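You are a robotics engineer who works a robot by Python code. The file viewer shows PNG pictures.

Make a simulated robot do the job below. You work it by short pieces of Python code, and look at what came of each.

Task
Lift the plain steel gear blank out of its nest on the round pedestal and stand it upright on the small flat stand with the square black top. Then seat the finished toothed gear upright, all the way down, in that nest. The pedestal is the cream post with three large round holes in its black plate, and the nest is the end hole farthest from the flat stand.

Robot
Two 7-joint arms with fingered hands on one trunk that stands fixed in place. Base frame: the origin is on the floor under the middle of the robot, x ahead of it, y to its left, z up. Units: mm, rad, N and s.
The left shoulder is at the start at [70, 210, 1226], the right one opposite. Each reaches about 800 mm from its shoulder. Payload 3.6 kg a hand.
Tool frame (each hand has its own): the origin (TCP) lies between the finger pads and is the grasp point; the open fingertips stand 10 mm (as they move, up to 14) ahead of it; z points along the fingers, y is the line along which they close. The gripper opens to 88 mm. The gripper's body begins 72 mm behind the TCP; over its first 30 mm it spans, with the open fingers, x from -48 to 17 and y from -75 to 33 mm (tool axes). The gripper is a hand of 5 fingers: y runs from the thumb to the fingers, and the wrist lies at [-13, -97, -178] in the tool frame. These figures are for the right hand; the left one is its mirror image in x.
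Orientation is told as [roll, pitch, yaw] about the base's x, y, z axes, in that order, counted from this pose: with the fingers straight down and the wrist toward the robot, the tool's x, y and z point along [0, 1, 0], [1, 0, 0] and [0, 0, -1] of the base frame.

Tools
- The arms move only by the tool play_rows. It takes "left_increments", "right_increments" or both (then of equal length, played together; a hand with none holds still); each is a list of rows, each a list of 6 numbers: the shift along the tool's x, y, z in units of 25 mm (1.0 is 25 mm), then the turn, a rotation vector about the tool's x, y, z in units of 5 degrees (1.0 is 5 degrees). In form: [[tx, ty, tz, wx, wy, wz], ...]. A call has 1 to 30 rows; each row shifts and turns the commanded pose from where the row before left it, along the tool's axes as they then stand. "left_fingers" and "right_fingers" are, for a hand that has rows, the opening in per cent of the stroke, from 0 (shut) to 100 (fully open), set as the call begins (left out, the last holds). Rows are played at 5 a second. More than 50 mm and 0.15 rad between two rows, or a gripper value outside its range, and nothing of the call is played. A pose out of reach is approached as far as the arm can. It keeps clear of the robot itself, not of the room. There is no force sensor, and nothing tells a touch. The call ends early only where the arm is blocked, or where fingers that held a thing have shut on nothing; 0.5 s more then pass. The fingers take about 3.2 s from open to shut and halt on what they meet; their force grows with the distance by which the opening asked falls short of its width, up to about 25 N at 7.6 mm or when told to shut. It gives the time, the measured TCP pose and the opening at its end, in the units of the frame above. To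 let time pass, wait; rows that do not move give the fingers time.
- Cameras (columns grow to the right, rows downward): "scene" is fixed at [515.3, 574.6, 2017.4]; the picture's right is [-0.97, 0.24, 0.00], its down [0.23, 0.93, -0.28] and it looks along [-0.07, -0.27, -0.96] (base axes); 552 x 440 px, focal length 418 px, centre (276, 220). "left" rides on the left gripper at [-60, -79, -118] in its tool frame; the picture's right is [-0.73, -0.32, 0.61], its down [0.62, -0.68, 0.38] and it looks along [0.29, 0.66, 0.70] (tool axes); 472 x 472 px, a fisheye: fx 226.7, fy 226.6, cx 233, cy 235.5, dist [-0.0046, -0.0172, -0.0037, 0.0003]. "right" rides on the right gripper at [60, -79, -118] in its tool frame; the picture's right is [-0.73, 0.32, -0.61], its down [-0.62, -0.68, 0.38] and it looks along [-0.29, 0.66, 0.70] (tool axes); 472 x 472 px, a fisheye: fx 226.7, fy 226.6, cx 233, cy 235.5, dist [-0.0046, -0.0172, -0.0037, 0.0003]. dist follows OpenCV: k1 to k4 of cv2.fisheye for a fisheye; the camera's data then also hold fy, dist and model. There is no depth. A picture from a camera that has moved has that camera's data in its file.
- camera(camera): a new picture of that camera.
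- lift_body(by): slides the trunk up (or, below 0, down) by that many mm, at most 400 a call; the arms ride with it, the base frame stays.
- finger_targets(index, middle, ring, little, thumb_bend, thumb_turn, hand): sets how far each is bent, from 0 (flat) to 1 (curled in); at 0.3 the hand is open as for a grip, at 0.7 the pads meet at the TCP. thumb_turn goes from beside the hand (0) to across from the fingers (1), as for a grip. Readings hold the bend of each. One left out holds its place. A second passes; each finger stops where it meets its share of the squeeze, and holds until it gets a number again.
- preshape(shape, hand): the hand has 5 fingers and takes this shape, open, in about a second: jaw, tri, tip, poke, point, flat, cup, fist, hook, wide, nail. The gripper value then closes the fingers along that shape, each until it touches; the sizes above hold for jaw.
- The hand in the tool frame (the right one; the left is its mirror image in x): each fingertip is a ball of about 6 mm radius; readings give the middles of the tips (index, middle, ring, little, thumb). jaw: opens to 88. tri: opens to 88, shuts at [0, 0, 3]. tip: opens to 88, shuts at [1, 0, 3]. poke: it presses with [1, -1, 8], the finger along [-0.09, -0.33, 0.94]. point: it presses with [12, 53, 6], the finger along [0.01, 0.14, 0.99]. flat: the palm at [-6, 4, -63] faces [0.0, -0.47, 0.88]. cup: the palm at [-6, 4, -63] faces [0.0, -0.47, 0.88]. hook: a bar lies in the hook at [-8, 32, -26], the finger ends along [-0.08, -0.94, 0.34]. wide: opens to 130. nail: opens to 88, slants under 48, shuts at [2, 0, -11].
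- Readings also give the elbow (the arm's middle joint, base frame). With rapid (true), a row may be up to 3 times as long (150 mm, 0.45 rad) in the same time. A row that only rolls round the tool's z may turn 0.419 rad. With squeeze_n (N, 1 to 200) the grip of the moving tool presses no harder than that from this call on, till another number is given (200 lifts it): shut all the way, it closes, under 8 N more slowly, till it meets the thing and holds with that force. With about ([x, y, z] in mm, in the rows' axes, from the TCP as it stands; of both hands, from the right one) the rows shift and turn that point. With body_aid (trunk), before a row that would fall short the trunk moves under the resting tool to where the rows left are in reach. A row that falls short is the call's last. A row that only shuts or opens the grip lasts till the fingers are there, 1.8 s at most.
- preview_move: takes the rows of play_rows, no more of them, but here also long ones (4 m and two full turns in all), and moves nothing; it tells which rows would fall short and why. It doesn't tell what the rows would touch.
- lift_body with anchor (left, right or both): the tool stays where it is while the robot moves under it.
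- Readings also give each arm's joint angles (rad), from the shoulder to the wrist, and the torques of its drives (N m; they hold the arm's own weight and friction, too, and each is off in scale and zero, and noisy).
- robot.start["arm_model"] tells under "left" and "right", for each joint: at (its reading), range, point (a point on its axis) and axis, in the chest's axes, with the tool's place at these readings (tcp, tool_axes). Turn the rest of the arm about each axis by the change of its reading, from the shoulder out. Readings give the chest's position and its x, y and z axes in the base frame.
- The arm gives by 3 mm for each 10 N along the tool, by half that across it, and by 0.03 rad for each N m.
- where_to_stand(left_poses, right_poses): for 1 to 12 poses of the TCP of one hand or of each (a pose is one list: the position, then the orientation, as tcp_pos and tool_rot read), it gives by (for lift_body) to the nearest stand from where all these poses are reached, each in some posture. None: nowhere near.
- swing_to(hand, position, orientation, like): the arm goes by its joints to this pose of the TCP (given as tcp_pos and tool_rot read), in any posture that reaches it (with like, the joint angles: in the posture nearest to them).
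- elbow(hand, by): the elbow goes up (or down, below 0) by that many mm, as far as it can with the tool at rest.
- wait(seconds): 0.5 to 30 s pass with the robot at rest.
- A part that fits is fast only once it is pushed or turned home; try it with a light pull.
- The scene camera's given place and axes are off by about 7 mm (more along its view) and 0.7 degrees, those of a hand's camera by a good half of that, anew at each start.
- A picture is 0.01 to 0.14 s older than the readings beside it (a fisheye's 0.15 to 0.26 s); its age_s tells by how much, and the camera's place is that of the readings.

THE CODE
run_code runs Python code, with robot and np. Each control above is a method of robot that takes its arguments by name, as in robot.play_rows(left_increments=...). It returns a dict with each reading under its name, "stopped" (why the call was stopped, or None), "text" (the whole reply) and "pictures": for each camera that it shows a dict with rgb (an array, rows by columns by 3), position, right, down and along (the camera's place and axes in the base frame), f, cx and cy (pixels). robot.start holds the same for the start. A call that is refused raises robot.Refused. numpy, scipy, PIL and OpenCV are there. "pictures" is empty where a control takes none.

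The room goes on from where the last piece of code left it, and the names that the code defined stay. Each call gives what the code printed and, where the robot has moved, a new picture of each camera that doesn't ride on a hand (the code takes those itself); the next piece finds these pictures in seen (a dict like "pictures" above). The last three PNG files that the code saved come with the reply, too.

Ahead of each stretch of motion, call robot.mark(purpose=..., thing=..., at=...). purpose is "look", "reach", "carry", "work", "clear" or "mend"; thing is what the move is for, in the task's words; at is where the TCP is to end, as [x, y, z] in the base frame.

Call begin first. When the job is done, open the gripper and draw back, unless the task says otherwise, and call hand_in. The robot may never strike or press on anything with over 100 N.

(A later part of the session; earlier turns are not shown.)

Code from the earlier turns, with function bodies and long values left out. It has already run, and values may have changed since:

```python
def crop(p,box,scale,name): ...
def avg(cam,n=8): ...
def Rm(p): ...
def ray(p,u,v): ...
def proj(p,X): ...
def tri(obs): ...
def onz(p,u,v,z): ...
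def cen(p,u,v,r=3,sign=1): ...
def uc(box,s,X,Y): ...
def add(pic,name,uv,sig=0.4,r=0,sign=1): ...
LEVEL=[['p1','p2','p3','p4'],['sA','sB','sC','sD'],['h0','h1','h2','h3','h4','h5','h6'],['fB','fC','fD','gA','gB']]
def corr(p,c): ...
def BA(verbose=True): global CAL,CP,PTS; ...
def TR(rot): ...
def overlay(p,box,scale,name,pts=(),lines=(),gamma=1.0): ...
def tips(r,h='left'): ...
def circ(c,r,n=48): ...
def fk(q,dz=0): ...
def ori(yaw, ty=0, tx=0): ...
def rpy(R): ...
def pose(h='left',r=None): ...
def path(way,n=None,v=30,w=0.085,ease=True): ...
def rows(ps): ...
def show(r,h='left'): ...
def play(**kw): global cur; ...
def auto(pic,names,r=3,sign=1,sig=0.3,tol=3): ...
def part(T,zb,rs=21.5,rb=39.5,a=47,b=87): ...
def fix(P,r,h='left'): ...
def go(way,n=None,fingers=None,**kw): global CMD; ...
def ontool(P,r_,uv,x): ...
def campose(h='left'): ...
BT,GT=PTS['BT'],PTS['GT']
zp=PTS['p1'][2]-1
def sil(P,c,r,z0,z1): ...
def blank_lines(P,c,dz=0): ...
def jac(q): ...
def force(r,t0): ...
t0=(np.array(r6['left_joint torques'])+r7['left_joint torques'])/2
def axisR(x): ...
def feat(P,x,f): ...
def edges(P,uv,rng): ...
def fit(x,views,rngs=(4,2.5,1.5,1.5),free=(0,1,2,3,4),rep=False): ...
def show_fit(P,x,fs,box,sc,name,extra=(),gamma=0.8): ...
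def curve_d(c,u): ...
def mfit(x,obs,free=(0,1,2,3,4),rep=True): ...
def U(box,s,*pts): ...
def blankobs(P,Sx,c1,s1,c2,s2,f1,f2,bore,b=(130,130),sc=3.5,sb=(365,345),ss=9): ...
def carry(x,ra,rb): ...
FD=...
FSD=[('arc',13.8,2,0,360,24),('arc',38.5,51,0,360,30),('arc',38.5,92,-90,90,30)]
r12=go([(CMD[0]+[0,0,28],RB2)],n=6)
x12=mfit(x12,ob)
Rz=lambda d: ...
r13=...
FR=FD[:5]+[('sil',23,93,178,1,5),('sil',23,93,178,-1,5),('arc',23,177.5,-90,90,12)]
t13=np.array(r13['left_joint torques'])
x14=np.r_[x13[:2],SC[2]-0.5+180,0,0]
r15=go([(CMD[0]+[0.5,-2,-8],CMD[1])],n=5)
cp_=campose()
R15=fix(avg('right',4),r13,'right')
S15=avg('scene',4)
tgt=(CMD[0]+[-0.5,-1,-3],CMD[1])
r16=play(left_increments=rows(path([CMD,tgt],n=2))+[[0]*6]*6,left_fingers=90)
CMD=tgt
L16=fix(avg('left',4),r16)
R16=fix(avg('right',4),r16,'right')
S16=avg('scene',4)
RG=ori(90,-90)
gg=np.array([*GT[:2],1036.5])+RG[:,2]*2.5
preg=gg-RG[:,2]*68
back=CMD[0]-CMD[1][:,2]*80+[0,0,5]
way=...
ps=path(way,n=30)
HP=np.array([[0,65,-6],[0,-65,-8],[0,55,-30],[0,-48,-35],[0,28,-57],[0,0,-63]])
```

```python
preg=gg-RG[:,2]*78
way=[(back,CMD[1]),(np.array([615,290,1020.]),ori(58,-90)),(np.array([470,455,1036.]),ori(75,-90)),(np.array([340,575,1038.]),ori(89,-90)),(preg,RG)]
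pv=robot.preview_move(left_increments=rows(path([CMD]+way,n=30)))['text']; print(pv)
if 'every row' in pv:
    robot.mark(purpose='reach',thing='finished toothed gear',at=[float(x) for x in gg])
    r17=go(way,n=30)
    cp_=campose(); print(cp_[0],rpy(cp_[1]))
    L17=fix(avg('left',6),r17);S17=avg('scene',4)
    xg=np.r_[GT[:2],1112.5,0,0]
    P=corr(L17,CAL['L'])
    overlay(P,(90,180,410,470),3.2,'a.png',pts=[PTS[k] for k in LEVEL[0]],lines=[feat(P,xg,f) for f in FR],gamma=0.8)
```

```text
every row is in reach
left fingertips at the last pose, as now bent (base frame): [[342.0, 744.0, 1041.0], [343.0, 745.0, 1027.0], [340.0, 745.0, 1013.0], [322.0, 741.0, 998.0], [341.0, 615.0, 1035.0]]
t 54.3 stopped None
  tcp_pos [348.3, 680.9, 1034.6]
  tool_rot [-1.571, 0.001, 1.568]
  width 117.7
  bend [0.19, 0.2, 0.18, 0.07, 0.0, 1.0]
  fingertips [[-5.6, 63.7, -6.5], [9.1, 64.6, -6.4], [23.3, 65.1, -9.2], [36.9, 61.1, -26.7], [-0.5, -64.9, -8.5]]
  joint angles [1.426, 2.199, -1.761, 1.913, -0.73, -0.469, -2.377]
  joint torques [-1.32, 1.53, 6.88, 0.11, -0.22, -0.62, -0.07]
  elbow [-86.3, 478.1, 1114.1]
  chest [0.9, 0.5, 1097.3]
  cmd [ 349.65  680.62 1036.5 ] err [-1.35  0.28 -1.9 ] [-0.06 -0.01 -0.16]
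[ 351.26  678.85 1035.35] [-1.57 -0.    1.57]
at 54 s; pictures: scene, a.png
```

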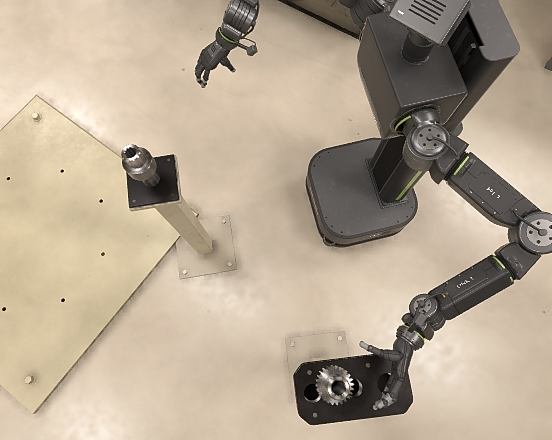

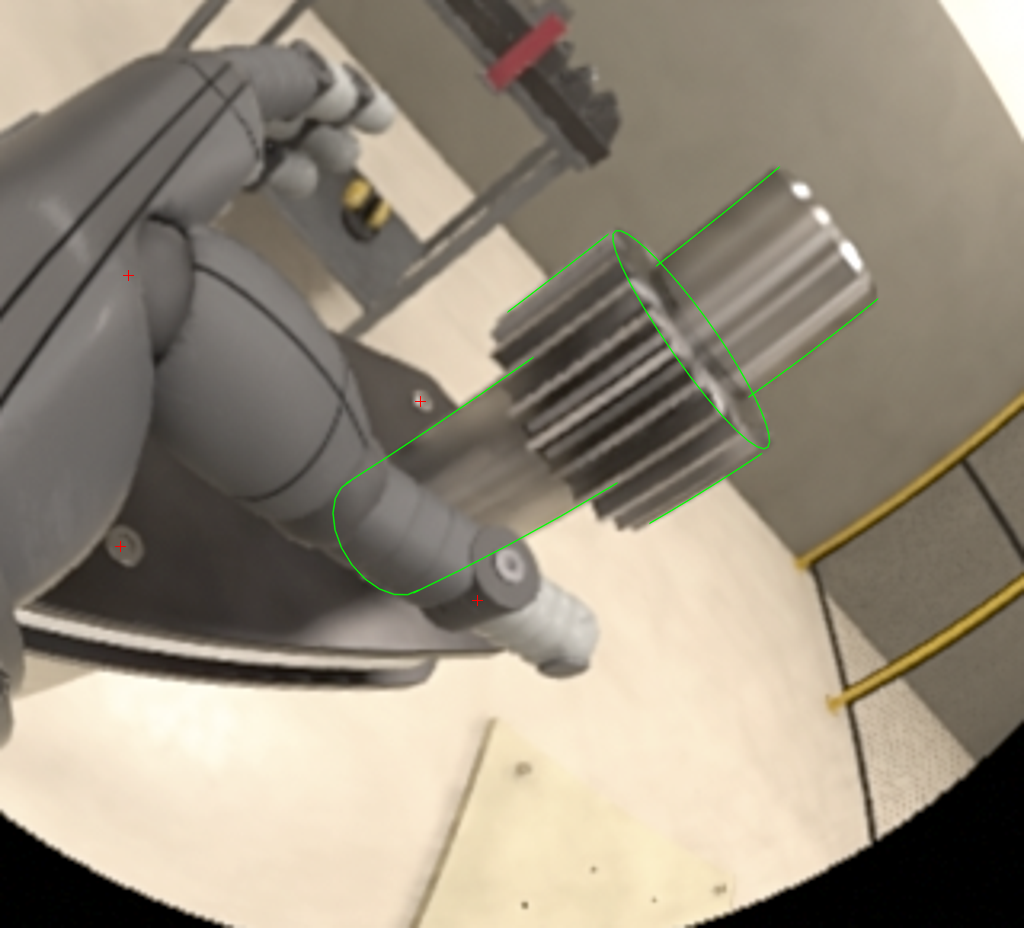

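```python
r18=go([(gg+[0,0.3,0],RG)],n=8,fingers=76)
cp_=campose(); print(cp_[0],rpy(cp_[1])); print(tips(r18))
L18=fix(avg('left',4),r18); S18=avg('scene',4)
P=corr(L18,CAL['L'])
overlay(P,(90,150,410,440),3.2,'a.png',pts=[PTS[k] for k in LEVEL[0]],lines=[feat(P,xg,f) for f in FR],gamma=0.8)
overlay(corr(S18,CAL['S']),(295,340,395,425),9,'b.png',tips(r18),lines=[circ(GT,13.3)])
```

```text
t 56.2 stopped None
  tcp_pos [426.4, 679.4, 1036.3]
  tool_rot [-1.571, 0.001, 1.568]
  width 97.0
  bend [0.26, 0.27, 0.25, 0.22, 0.13, 0.97]
  fingertips [[-5.2, 54.7, -0.9], [8.1, 55.0, 0.1], [23.6, 55.8, -1.1], [36.1, 53.5, -19.8], [0.1, -55.1, -0.6]]
  joint angles [1.337, 1.965, -1.665, 1.794, -0.545, -0.56, -2.501]
  joint torques [1.4, 2.86, 6.88, -0.69, -0.3, -0.39, -0.05]
  elbow [-19.4, 506.6, 1118.3]
  chest [1.3, 0.6, 1097.5]
  cmd [ 427.65  680.92 1036.5 ] err [-1.25 -1.52 -0.2 ] [-0.06 -0.01 -0.16]
[ 427.59  679.42 1037.07] [-1.57 -0.    1.57]
[[ 425.65  734.11 1041.45]
 [ 426.66  734.39 1028.15]
 [ 425.46  735.18 1012.64]
 [ 406.76  732.92 1000.14]
 [ 425.65  624.3  1036.25]]
at 56 s; pictures: scene, a.png, b.png
```

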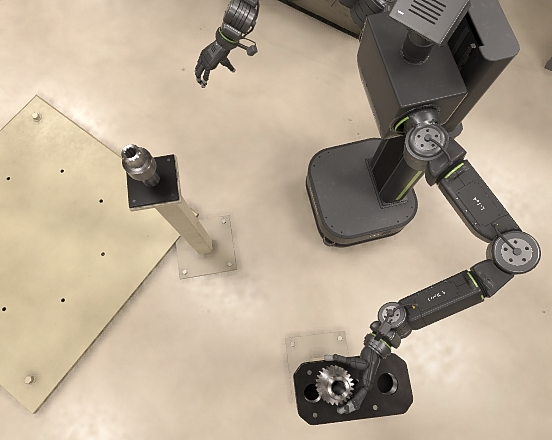

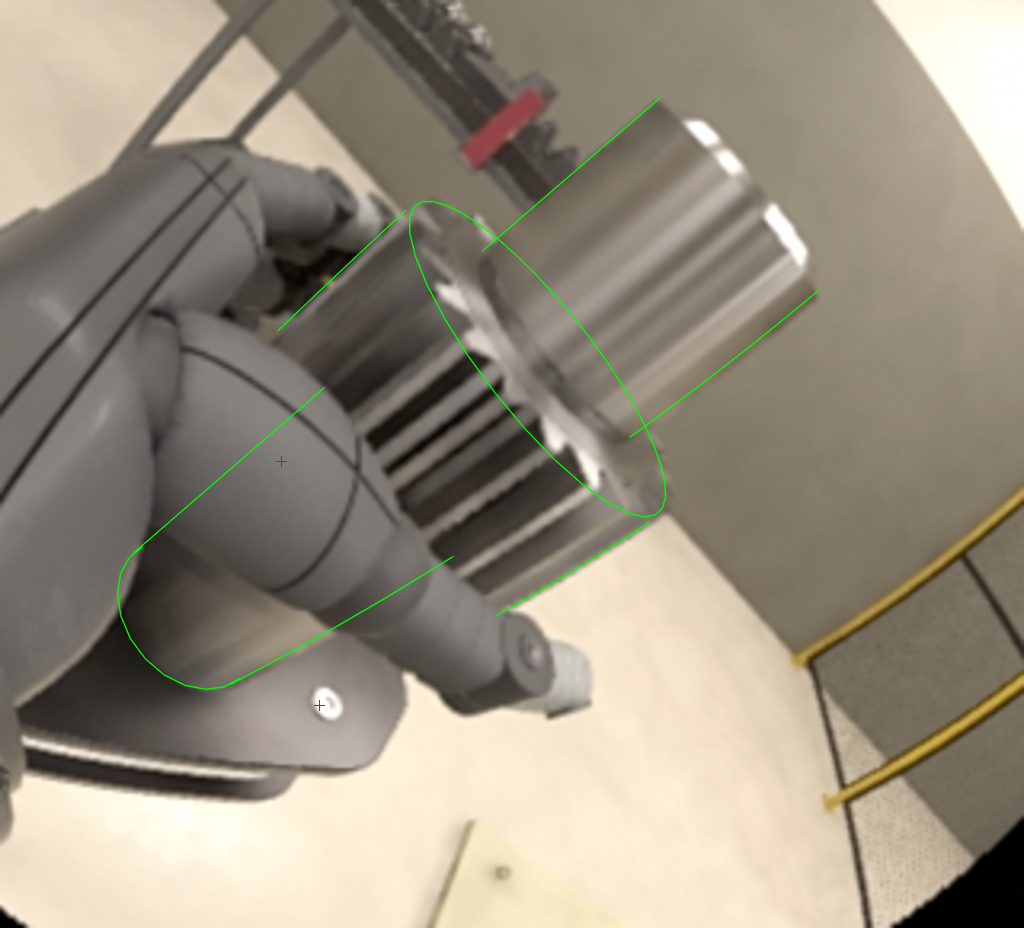

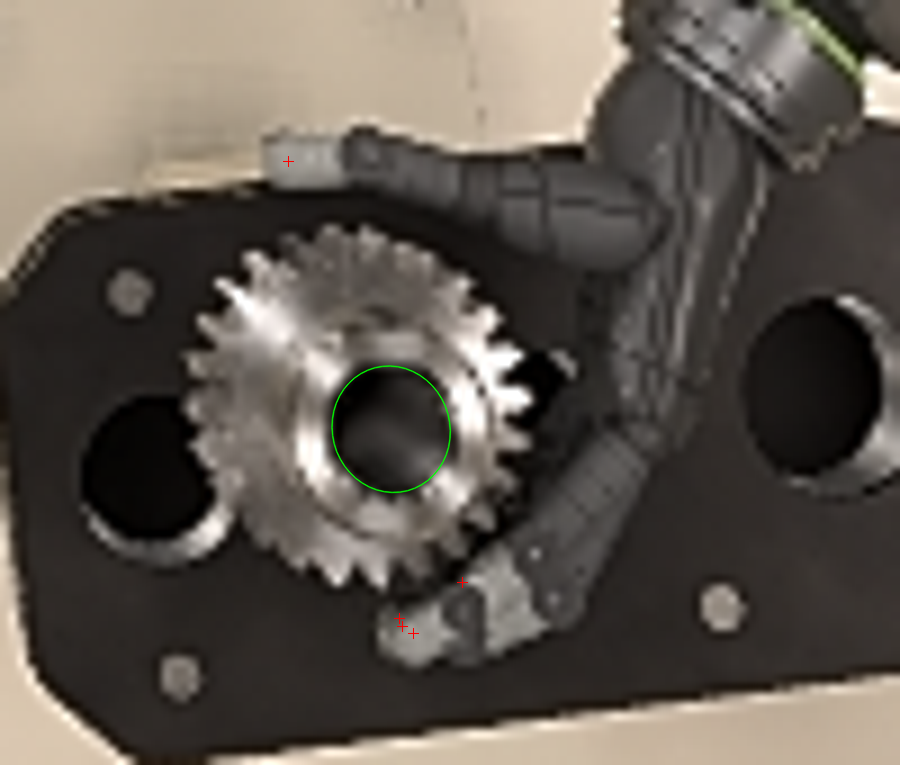

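```python
tgt=(CMD[0]+[0.8,0.8,-0.5],RG)
r19=play(left_increments=rows([CMD,tgt])+[[0]*6]*8,left_fingers=0); CMD=tgt; show(r19)
print(tips(r19)); print(np.linalg.norm((tips(r19)-GT)[:,:2],axis=1))
L19=fix(avg('left',4),r19); S19=avg('scene',4)
P=corr(L19,CAL['L'])
overlay(P,(90,150,410,440),3.2,'a.png',pts=[PTS[k] for k in LEVEL[0]],lines=[feat(P,xg,f) for f in FR],gamma=0.8)
overlay(corr(S19,CAL['S']),(295,340,395,425),9,'b.png',tips(r19),lines=[circ(GT,13.3)])
```

```text
t 58.1 stopped None
  tcp_pos [428.2, 680.3, 1034.7]
  tool_rot [-1.571, 0.001, 1.567]
  width 73.2
  bend [0.37, 0.37, 0.42, 0.44, 0.37, 0.99]
  fingertips [[-4.6, 41.6, 3.3], [9.2, 42.0, 3.5], [23.3, 37.3, 0.2], [35.6, 35.9, -10.9], [0.9, -41.6, 2.7]]
  joint angles [1.339, 1.962, -1.669, 1.787, -0.552, -0.557, -2.494]
  joint torques [2.42, 3.42, 6.85, -1.39, -0.31, -0.72, 0.03]
  elbow [-19.7, 508.1, 1112.0]
  chest [1.2, 0.3, 1097.5]
[[ 431.66  721.89 1039.26]
 [ 431.86  722.28 1025.46]
 [ 428.55  717.58 1011.36]
 [ 417.44  716.21  999.06]
 [ 430.74  638.69 1033.84]]
[41.78 42.2  37.11 36.41 42.3 ]
at 58 s; pictures: scene, a.png, b.png
```

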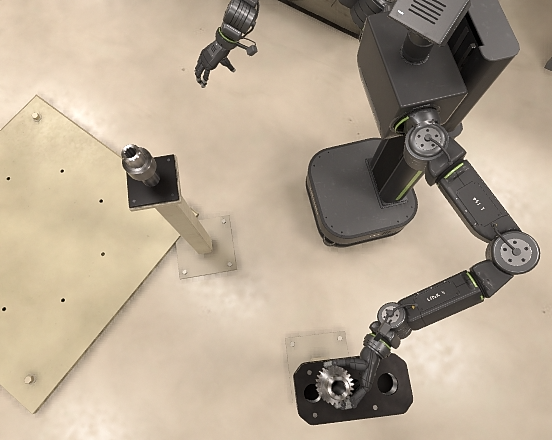

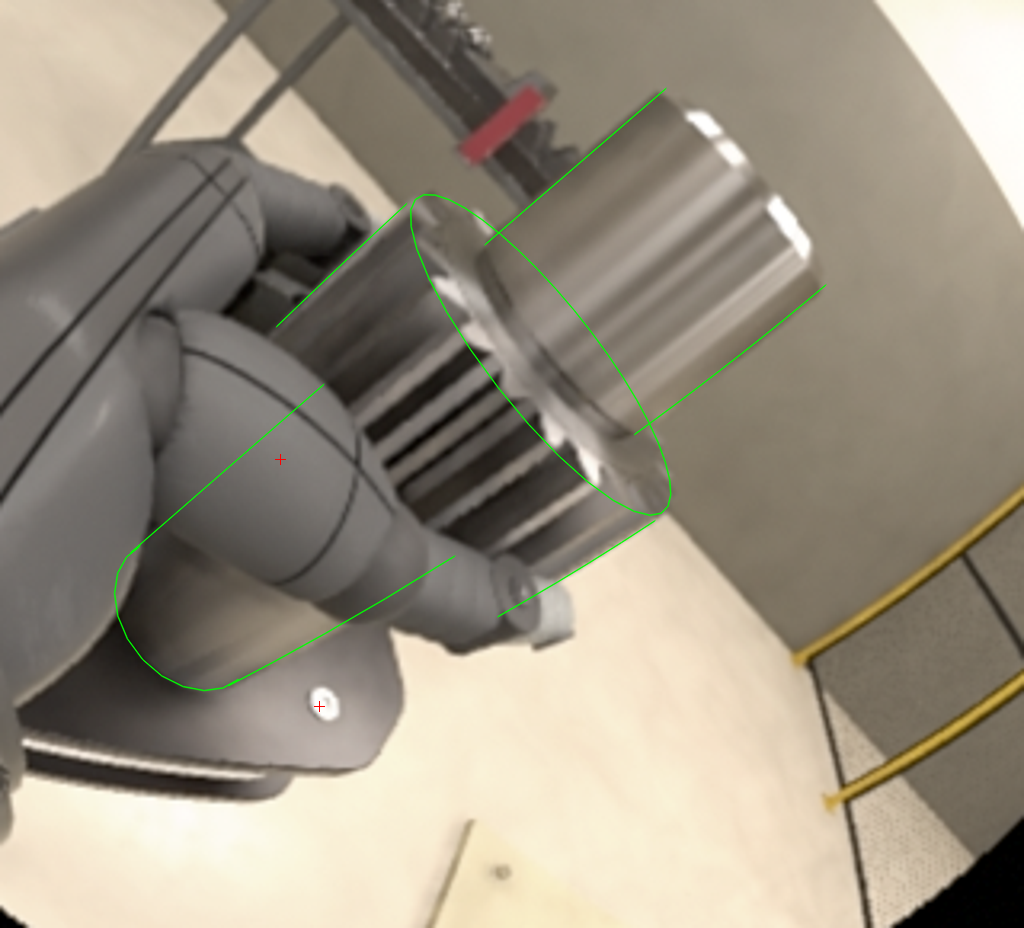

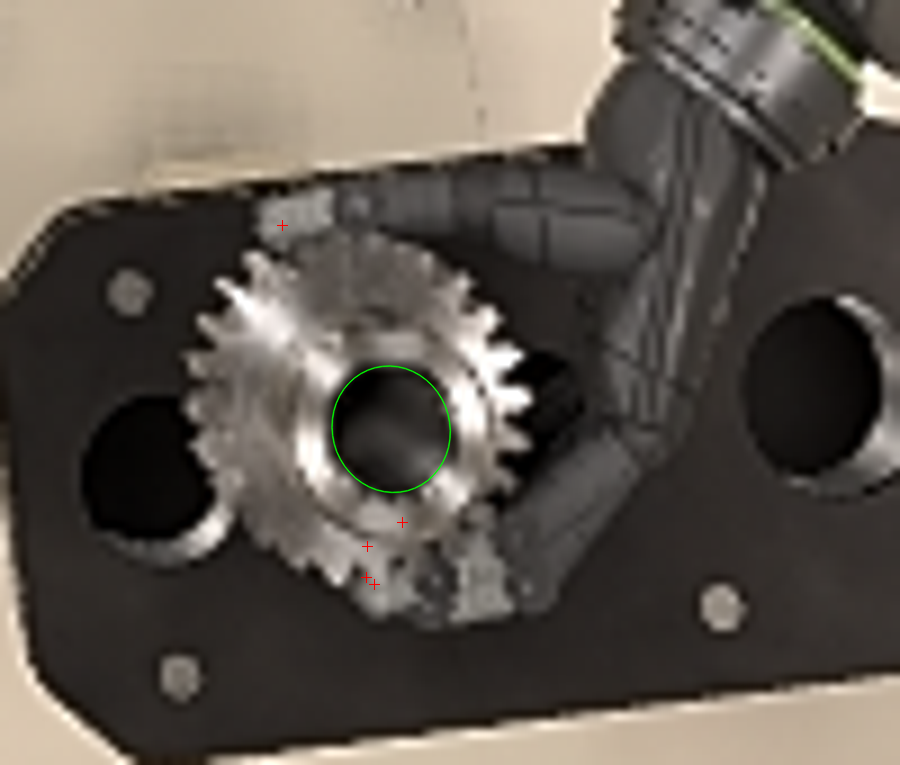

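```python
cur=robot.finger_targets(index=0.7,middle=0.7,ring=0.7,little=0.7,thumb_bend=0.7,hand='left'); show(cur); r20=cur
tg0=(np.array(r18['left_joint torques'])+r19['left_joint torques'])/2
print(np.linalg.norm((tips(r20)-GT)[:,:2],axis=1),force(r20,tg0))
L20=fix(avg('left',4),r20); S20=avg('scene',4)
P=corr(L20,CAL['L'])
overlay(P,(90,150,410,440),3.2,'a.png',pts=[PTS[k] for k in LEVEL[0]],lines=[feat(P,xg,f) for f in FR],gamma=0.8)
overlay(corr(S20,CAL['S']),(295,340,395,425),9,'b.png',tips(r20),lines=[circ(GT,13.3)])
```

```text
t 59.1 stopped None
  tcp_pos [427.8, 683.3, 1034.6]
  tool_rot [-1.567, -0.013, 1.572]
  width 69.8
  bend [0.39, 0.39, 0.51, 0.52, 0.39, 0.98]
  fingertips [[-4.6, 39.7, 2.9], [9.6, 39.8, 4.6], [27.2, 24.9, 4.3], [40.9, 23.4, -7.3], [-0.6, -44.8, 1.9]]
  joint angles [1.339, 1.958, -1.669, 1.784, -0.557, -0.567, -2.499]
  joint torques [1.9, 1.86, 5.68, 1.42, -0.07, 0.22, 0.46]
  elbow [-18.9, 504.6, 1113.7]
  chest [2.1, 1.4, 1097.1]
[42.68 43.21 28.76 27.04 42.37] (array([1.17, 3.72, 2.24]), array([ 0.86, -0.23,  0.02,  0.91,  0.32,  0.09,  0.56]), array([ 2.69,  6.  ,  1.58,  0.43,  0.3 , -0.02]))
at 59 s; pictures: scene, a.png, b.png
```

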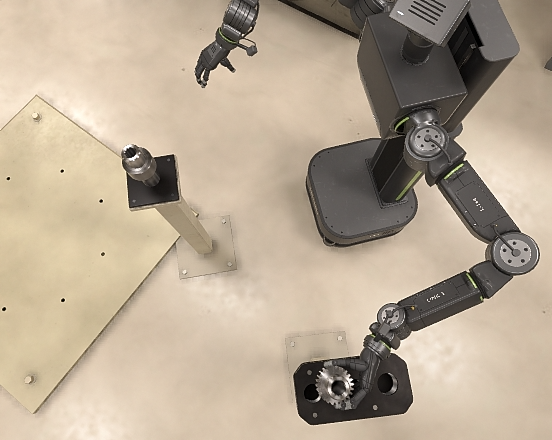

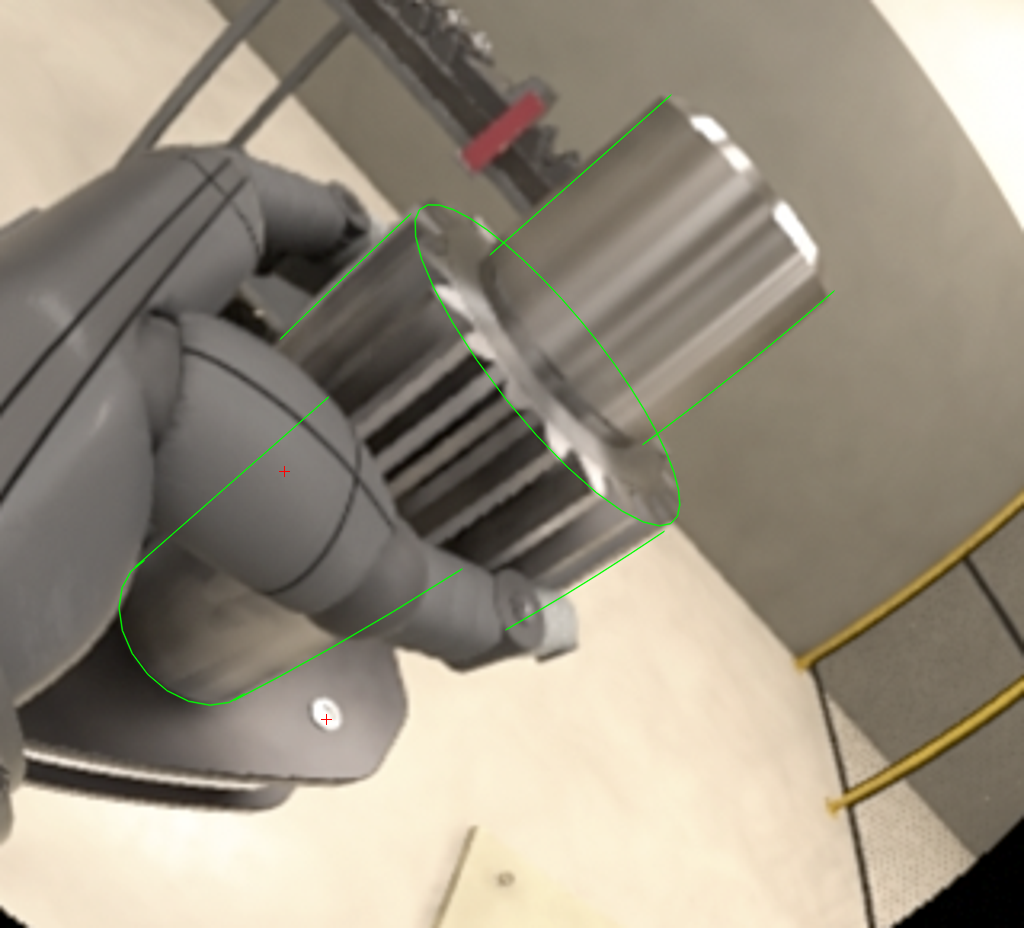

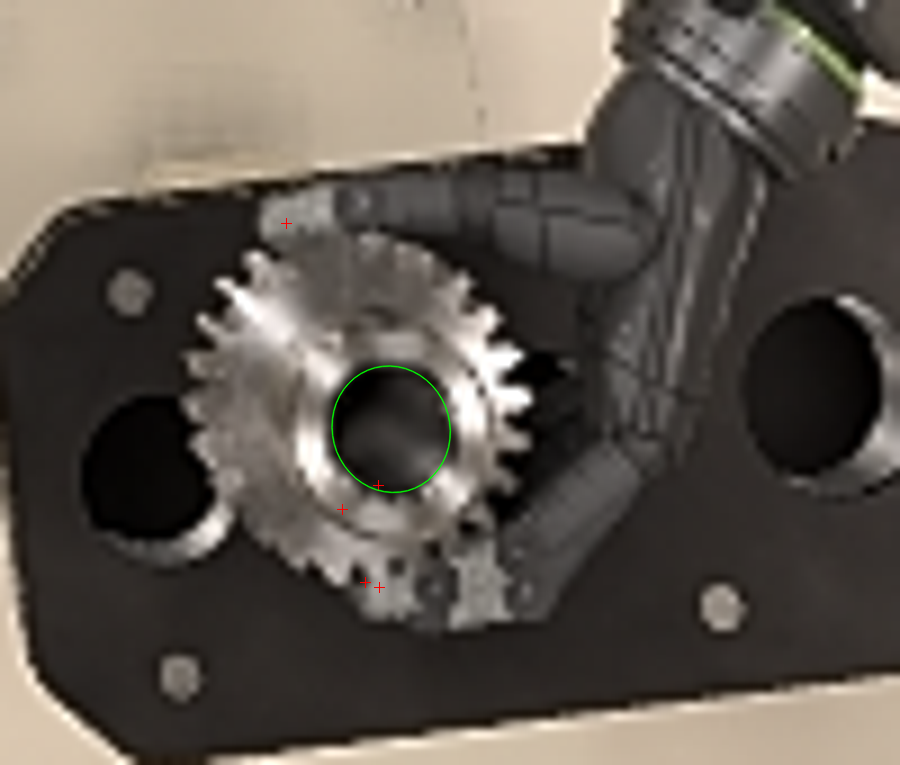

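```python
robot.mark(purpose='carry',thing='finished toothed gear',at=[float(BT[0])+3,float(BT[1])+2,995.])
r21=go([(CMD[0]+[0,1.5,32],RG)],n=10); print(force(r21,tg0))
cp_=campose(); print(cp_[0],rpy(cp_[1]))
L21=fix(avg('left',6),r21); S21=avg('scene',6)
x21=carry(x12,r12,r21); print(x21)
P=corr(L21,CAL['L'])
overlay(P,(90,150,410,440),3.2,'a.png',pts=[PTS[k] for k in LEVEL[0]],lines=[feat(P,x21,f) for f in FR],gamma=0.8)
show_fit(corr(S21,CAL['S']),x21,FSD,(305,345,405,430),9,'b.png')
show_fit(P,x21,FD[-2:],(90,290,230,420),7,'c.png',gamma=0.7)
```

```text
t 62.4 stopped None
  tcp_pos [428.3, 681.1, 1065.4]
  tool_rot [-1.571, 0.0, 1.57]
  width 70.9
  bend [0.4, 0.4, 0.52, 0.52, 0.38, 1.0]
  fingertips [[-5.2, 39.8, 1.7], [10.4, 38.5, 4.0], [29.5, 23.2, 4.4], [47.1, 21.7, -7.7], [6.3, -45.1, 1.3]]
  joint angles [1.29, 2.0, -1.534, 1.829, -0.394, -0.525, -2.635]
  joint torques [9.38, 6.74, 20.77, -2.2, -1.86, -2.71, 0.83]
  elbow [-27.7, 501.8, 1125.0]
  chest [4.1, 5.2, 1095.9]
  cmd [ 428.45  683.22 1068.  ] err [-0.15 -2.12 -2.6 ] [-0.   -0.01 -0.05]
(array([  0.45,   1.38, -24.95]), array([-1.37,  0.65,  1.2 , -0.46,  0.06,  0.11,  0.11]), array([  0.89,   0.66, -25.8 ,   0.15,  -0.1 ,   0.24]))
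[ 429.69  680.03 1065.38] [-1.57  0.    1.57]
[ 424.49  680.65 1131.8    -0.02   -0.01]
at 62 s; pictures: scene, a.png, b.png, c.png
```

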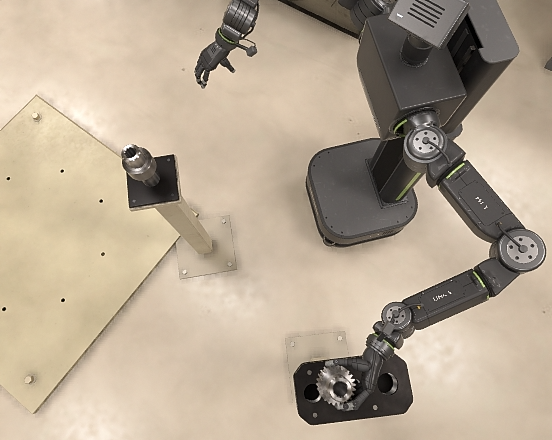

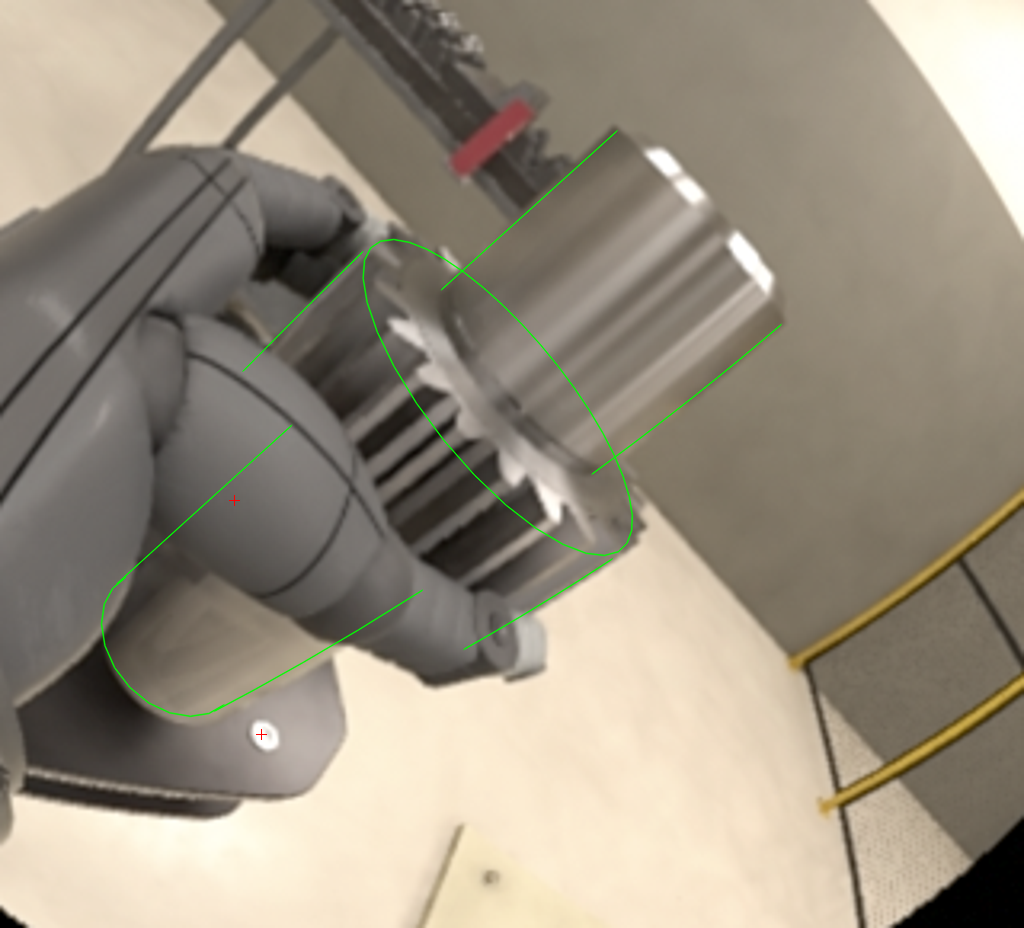

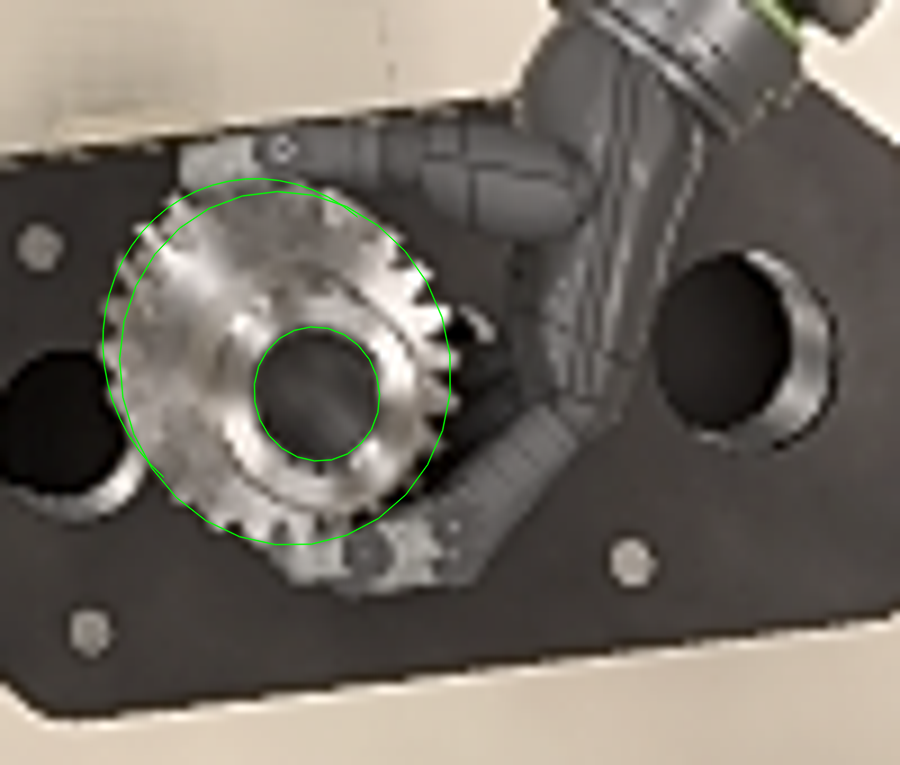

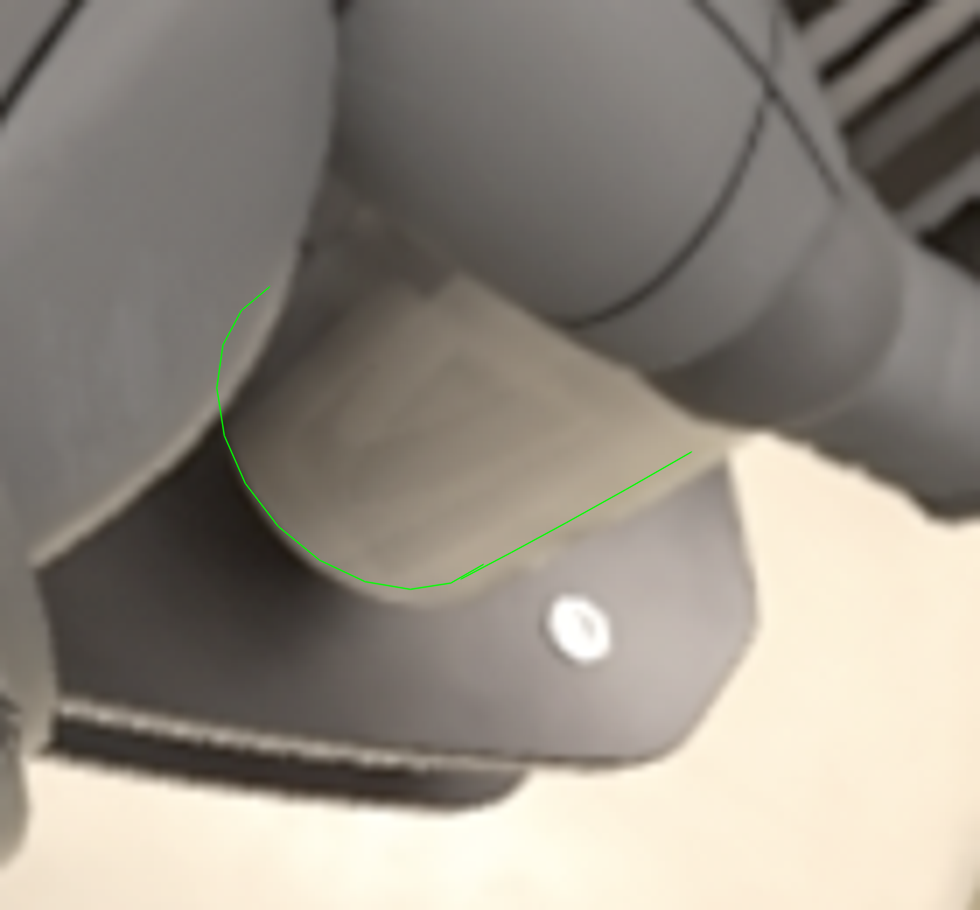

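```python
def gearobs(P,Sx,bore,sb,ss=9):
    b=(90,150);sc=3.2
    return [(P,('corner',23,2.5,-1),U(b,sc,(622,127))),(P,('sil',23,0,55,-1,12),U(b,sc,(520,220),(470,264))),(P,('corner',23,2.5,1),U(b,sc,(786,318))),(P,('sil',23,0,55,1,12),U(b,sc,(700,388),(625,447))),
     (P,('arc',23,177.5,-100,100,40),U((90,290),7,(245,487),(290,545),(350,588),(410,603))),(P,('sil',23,120,180,1,10),U((90,290),7,(520,570),(620,518),(715,465))),(Sx,('axis',2),U(sb,ss,bore))]
x21=mfit(x21,gearobs(corr(L21,CAL['L']),corr(S21,CAL['S']),(316,394),(305,345)))
NC=np.array([289.1,722.8,zp])
lev=axisR(x21).T@pose()[1]; RN=Rz(-3)@lev; print(rpy(RN))
bot_t=pose()[1].T@(x21[:3]-axisR(x21)[:,2]*180-pose()[0]); print('foot in tool',bot_t)
hov=NC+[0,0,14]-RN@bot_t
if np.degrees(np.hypot(x21[3],x21[4]))<4:
    r22=go([((CMD[0]+hov)/2+[0,0,4],Rz(-1.5)@lev),(hov,RN)],n=12); print(force(r22,t0))
    cp_=campose(); print(cp_[0],rpy(cp_[1]))
    L22=fix(avg('left',8),r22); S22=avg('scene',8)
    x22=carry(x21,r21,r22); print(x22,x22[:3]-axisR(x22)[:,2]*180-NC)
    P=corr(L22,CAL['L']); Sx=corr(S22,CAL['S'])
    overlay(P,(90,310,210,420),8,'a.png',pts=[PTS['p2']],lines=[feat(P,x22,f) for f in FR[-3:]]+[circ(NC,25)],gamma=0.7)
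    overlay(Sx,(360,350,430,420),13,'b.png',lines=[feat(Sx,x22,f) for f in [FSD[0],FR[-1]]]+[circ(NC,25)],gamma=0.7)
    overlay(P,(90,310,210,420),8,'c.png',gamma=0.7)
```

```text
res [-0.7 -0.1 -0.2  0.3  0.1 -0.3  0.7  1.1  0.2 -0.  -0.  -0.4  0.1 -0.5 -0.9  0.1  0.6]
top [ 424.81  681.21 1133.  ] lean of top toward x,y (deg) [-0.21  2.51] bottom [425.47 673.34 953.18]
[-1.57 -0.04  1.52]
foot in tool [112.22  -7.76  -2.84]
t 65.4 stopped None
  tcp_pos [291.7, 723.7, 1056.4]
  tool_rot [-1.567, -0.04, 1.517]
  width 70.7
  bend [0.4, 0.4, 0.52, 0.52, 0.38, 1.0]
  fingertips [[-5.2, 39.8, 1.7], [10.4, 38.5, 4.0], [29.5, 23.2, 4.4], [47.1, 21.7, -7.7], [6.3, -45.1, 1.3]]
  joint angles [1.819, 2.356, -1.756, 1.752, -0.93, -0.003, -2.421]
  joint torques [2.15, -6.83, 20.6, 3.45, 0.73, -4.01, 0.81]
  elbow [-121.0, 447.4, 1042.7]
  chest [2.1, 4.3, 1096.1]
  cmd [ 292.48  725.47 1058.95] err [-0.78 -1.77 -2.55] [-0.21  0.03 -0.03]
(array([-17.91,  -5.08, -27.97]), array([-3.38, -0.48,  1.32, -0.19, -0.12,  0.02,  0.06]), array([-17.89,  -5.73, -29.14,   0.11,  -0.29,   0.07]))
[ 293.77  722.75 1056.52] [-1.57 -0.04  1.52]
[ 288.35  721.28 1123.97   -0.      0.  ] [-0.84 -2.18 11.46]
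at 65 s; pictures: scene, a.png, b.png, c.png
```

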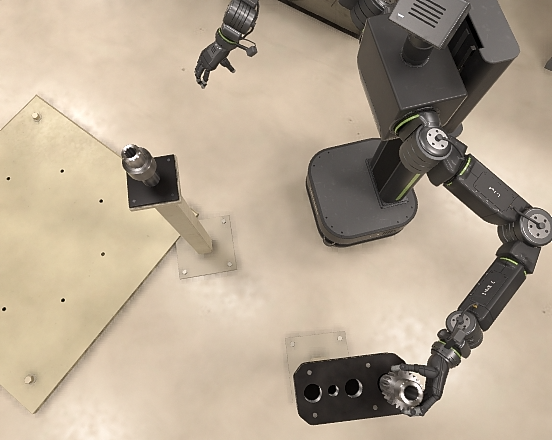

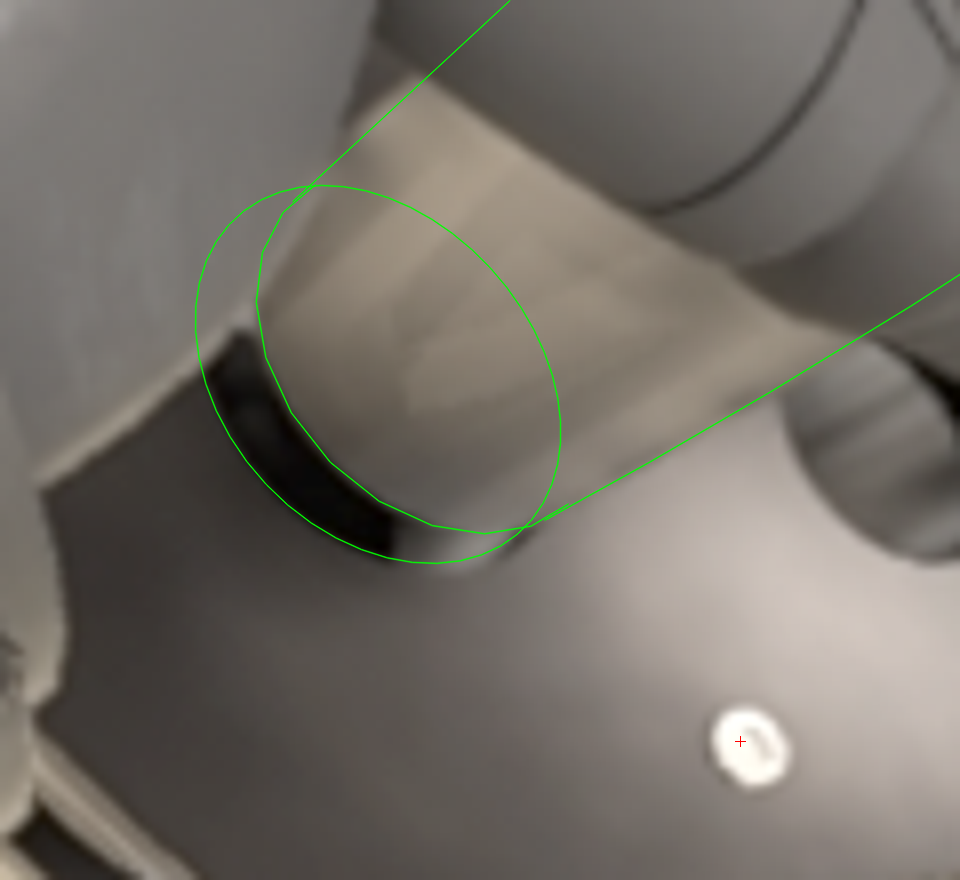

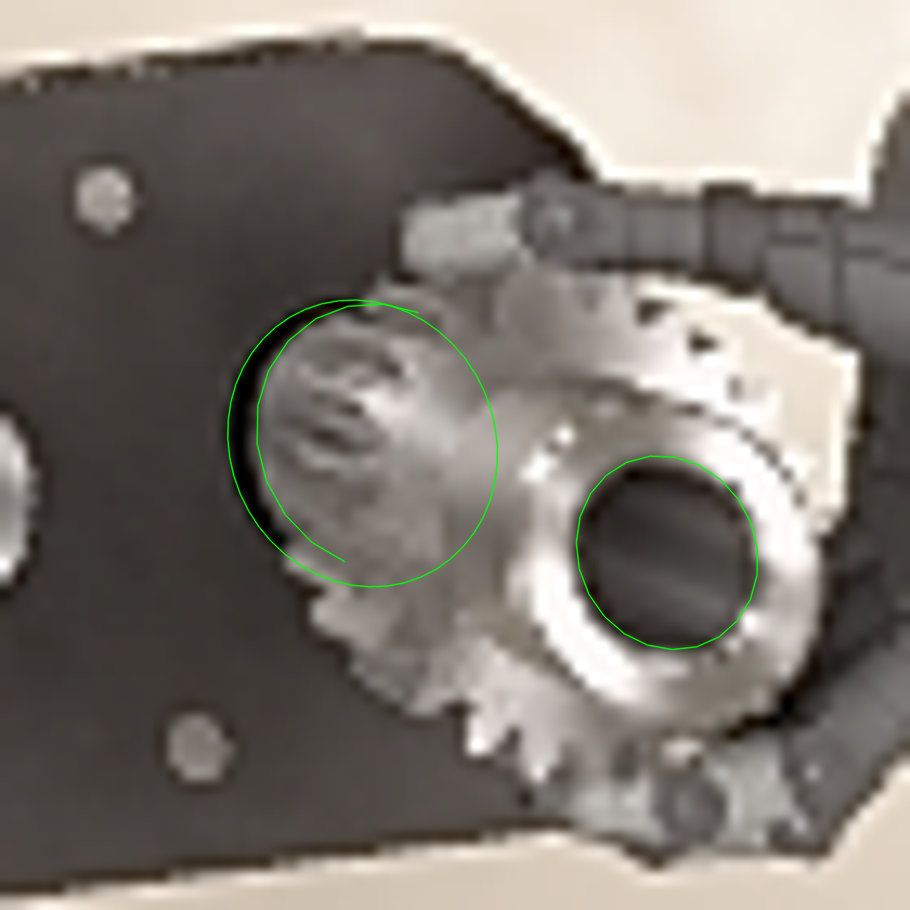

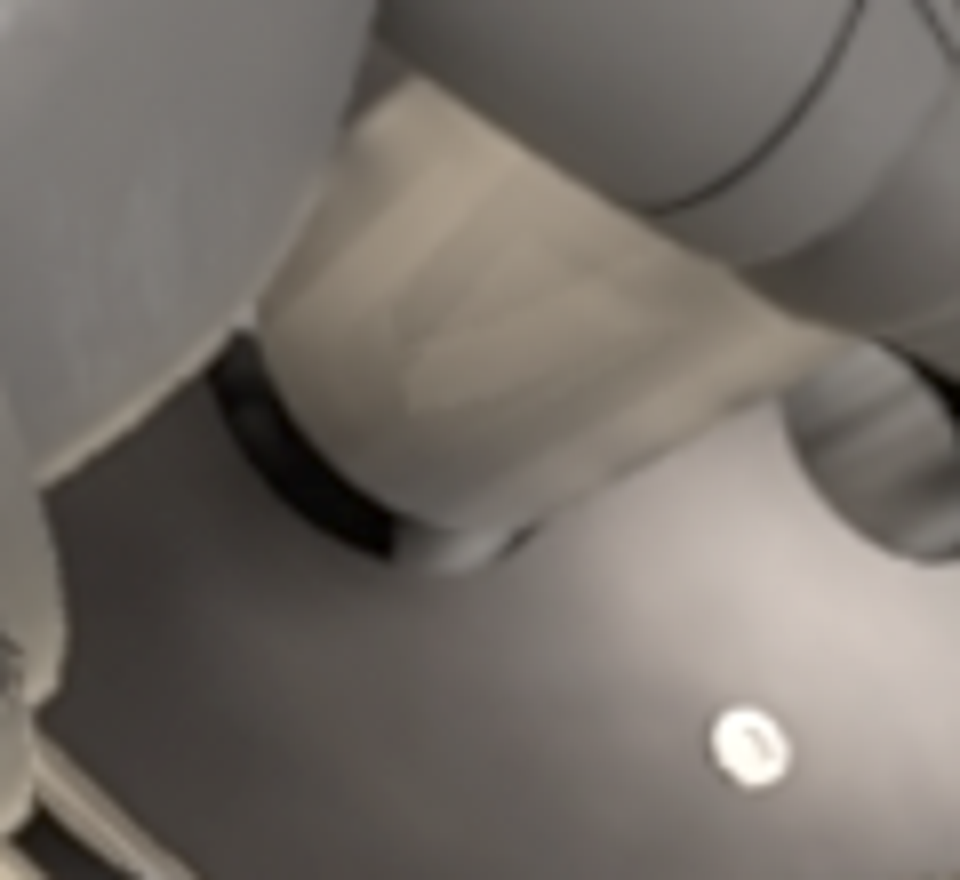

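```python
t22=np.array(r22['left_joint torques'])
r23=go([(CMD[0]+[0.8,1.2,-6],RN),(CMD[0]+[0.8,1.2,-20],RN)],n=8); print(force(r23,t22))
cp_=campose(); print(cp_[0],rpy(cp_[1]))
L23=fix(avg('left',6),r23); S23=avg('scene',6)
x23=carry(x21,r21,r23); print(x23,x23[:3]-axisR(x23)[:,2]*180-NC)
P=corr(L23,CAL['L']); Sx=corr(S23,CAL['S'])
overlay(P,(90,300,210,410),8,'a.png',pts=[PTS['p2']],lines=[feat(P,x23,f) for f in FR[-3:-2]],gamma=0.7)
overlay(Sx,(360,350,430,420),11,'b.png',lines=[feat(Sx,x23,f) for f in [FSD[0]]],gamma=0.7)
crop(np.stack([L22['rgb'][...,1],L23['rgb'][...,1],L23['rgb'][...,1]],2),(90,150,410,420),3,'c.png')
```

```text
t 67.3 stopped None
  tcp_pos [292.6, 726.1, 1038.8]
  tool_rot [-1.567, -0.04, 1.517]
  width 70.7
  bend [0.4, 0.4, 0.52, 0.52, 0.38, 1.0]
  fingertips [[-5.2, 39.8, 1.7], [10.4, 38.5, 4.0], [29.5, 23.2, 4.4], [47.1, 21.7, -7.7], [6.3, -45.1, 1.3]]
  joint angles [1.92, 2.37, -1.817, 1.735, -0.967, 0.024, -2.456]
  joint torques [2.83, -9.28, 20.07, 4.5, 0.78, -3.71, 0.78]
  elbow [-113.3, 443.7, 1018.7]
  chest [2.1, 4.3, 1096.1]
  cmd [ 293.28  726.67 1038.95] err [-0.68 -0.57 -0.15] [-0.21  0.03 -0.03]
(array([-5.47, -0.82, -0.08]), array([ 0.37,  0.03, -0.16, -0.08,  0.08,  0.01, -0.  ]), array([-5.65, -1.03,  0.13,  0.02,  0.04,  0.01]))
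[ 294.06  724.86 1039.8 ] [-1.57 -0.04  1.52]
[ 289.25  723.68 1106.37   -0.      0.  ] [ 0.06  0.22 -6.14]
at 67 s; pictures: scene, a.png, b.png, c.png
```

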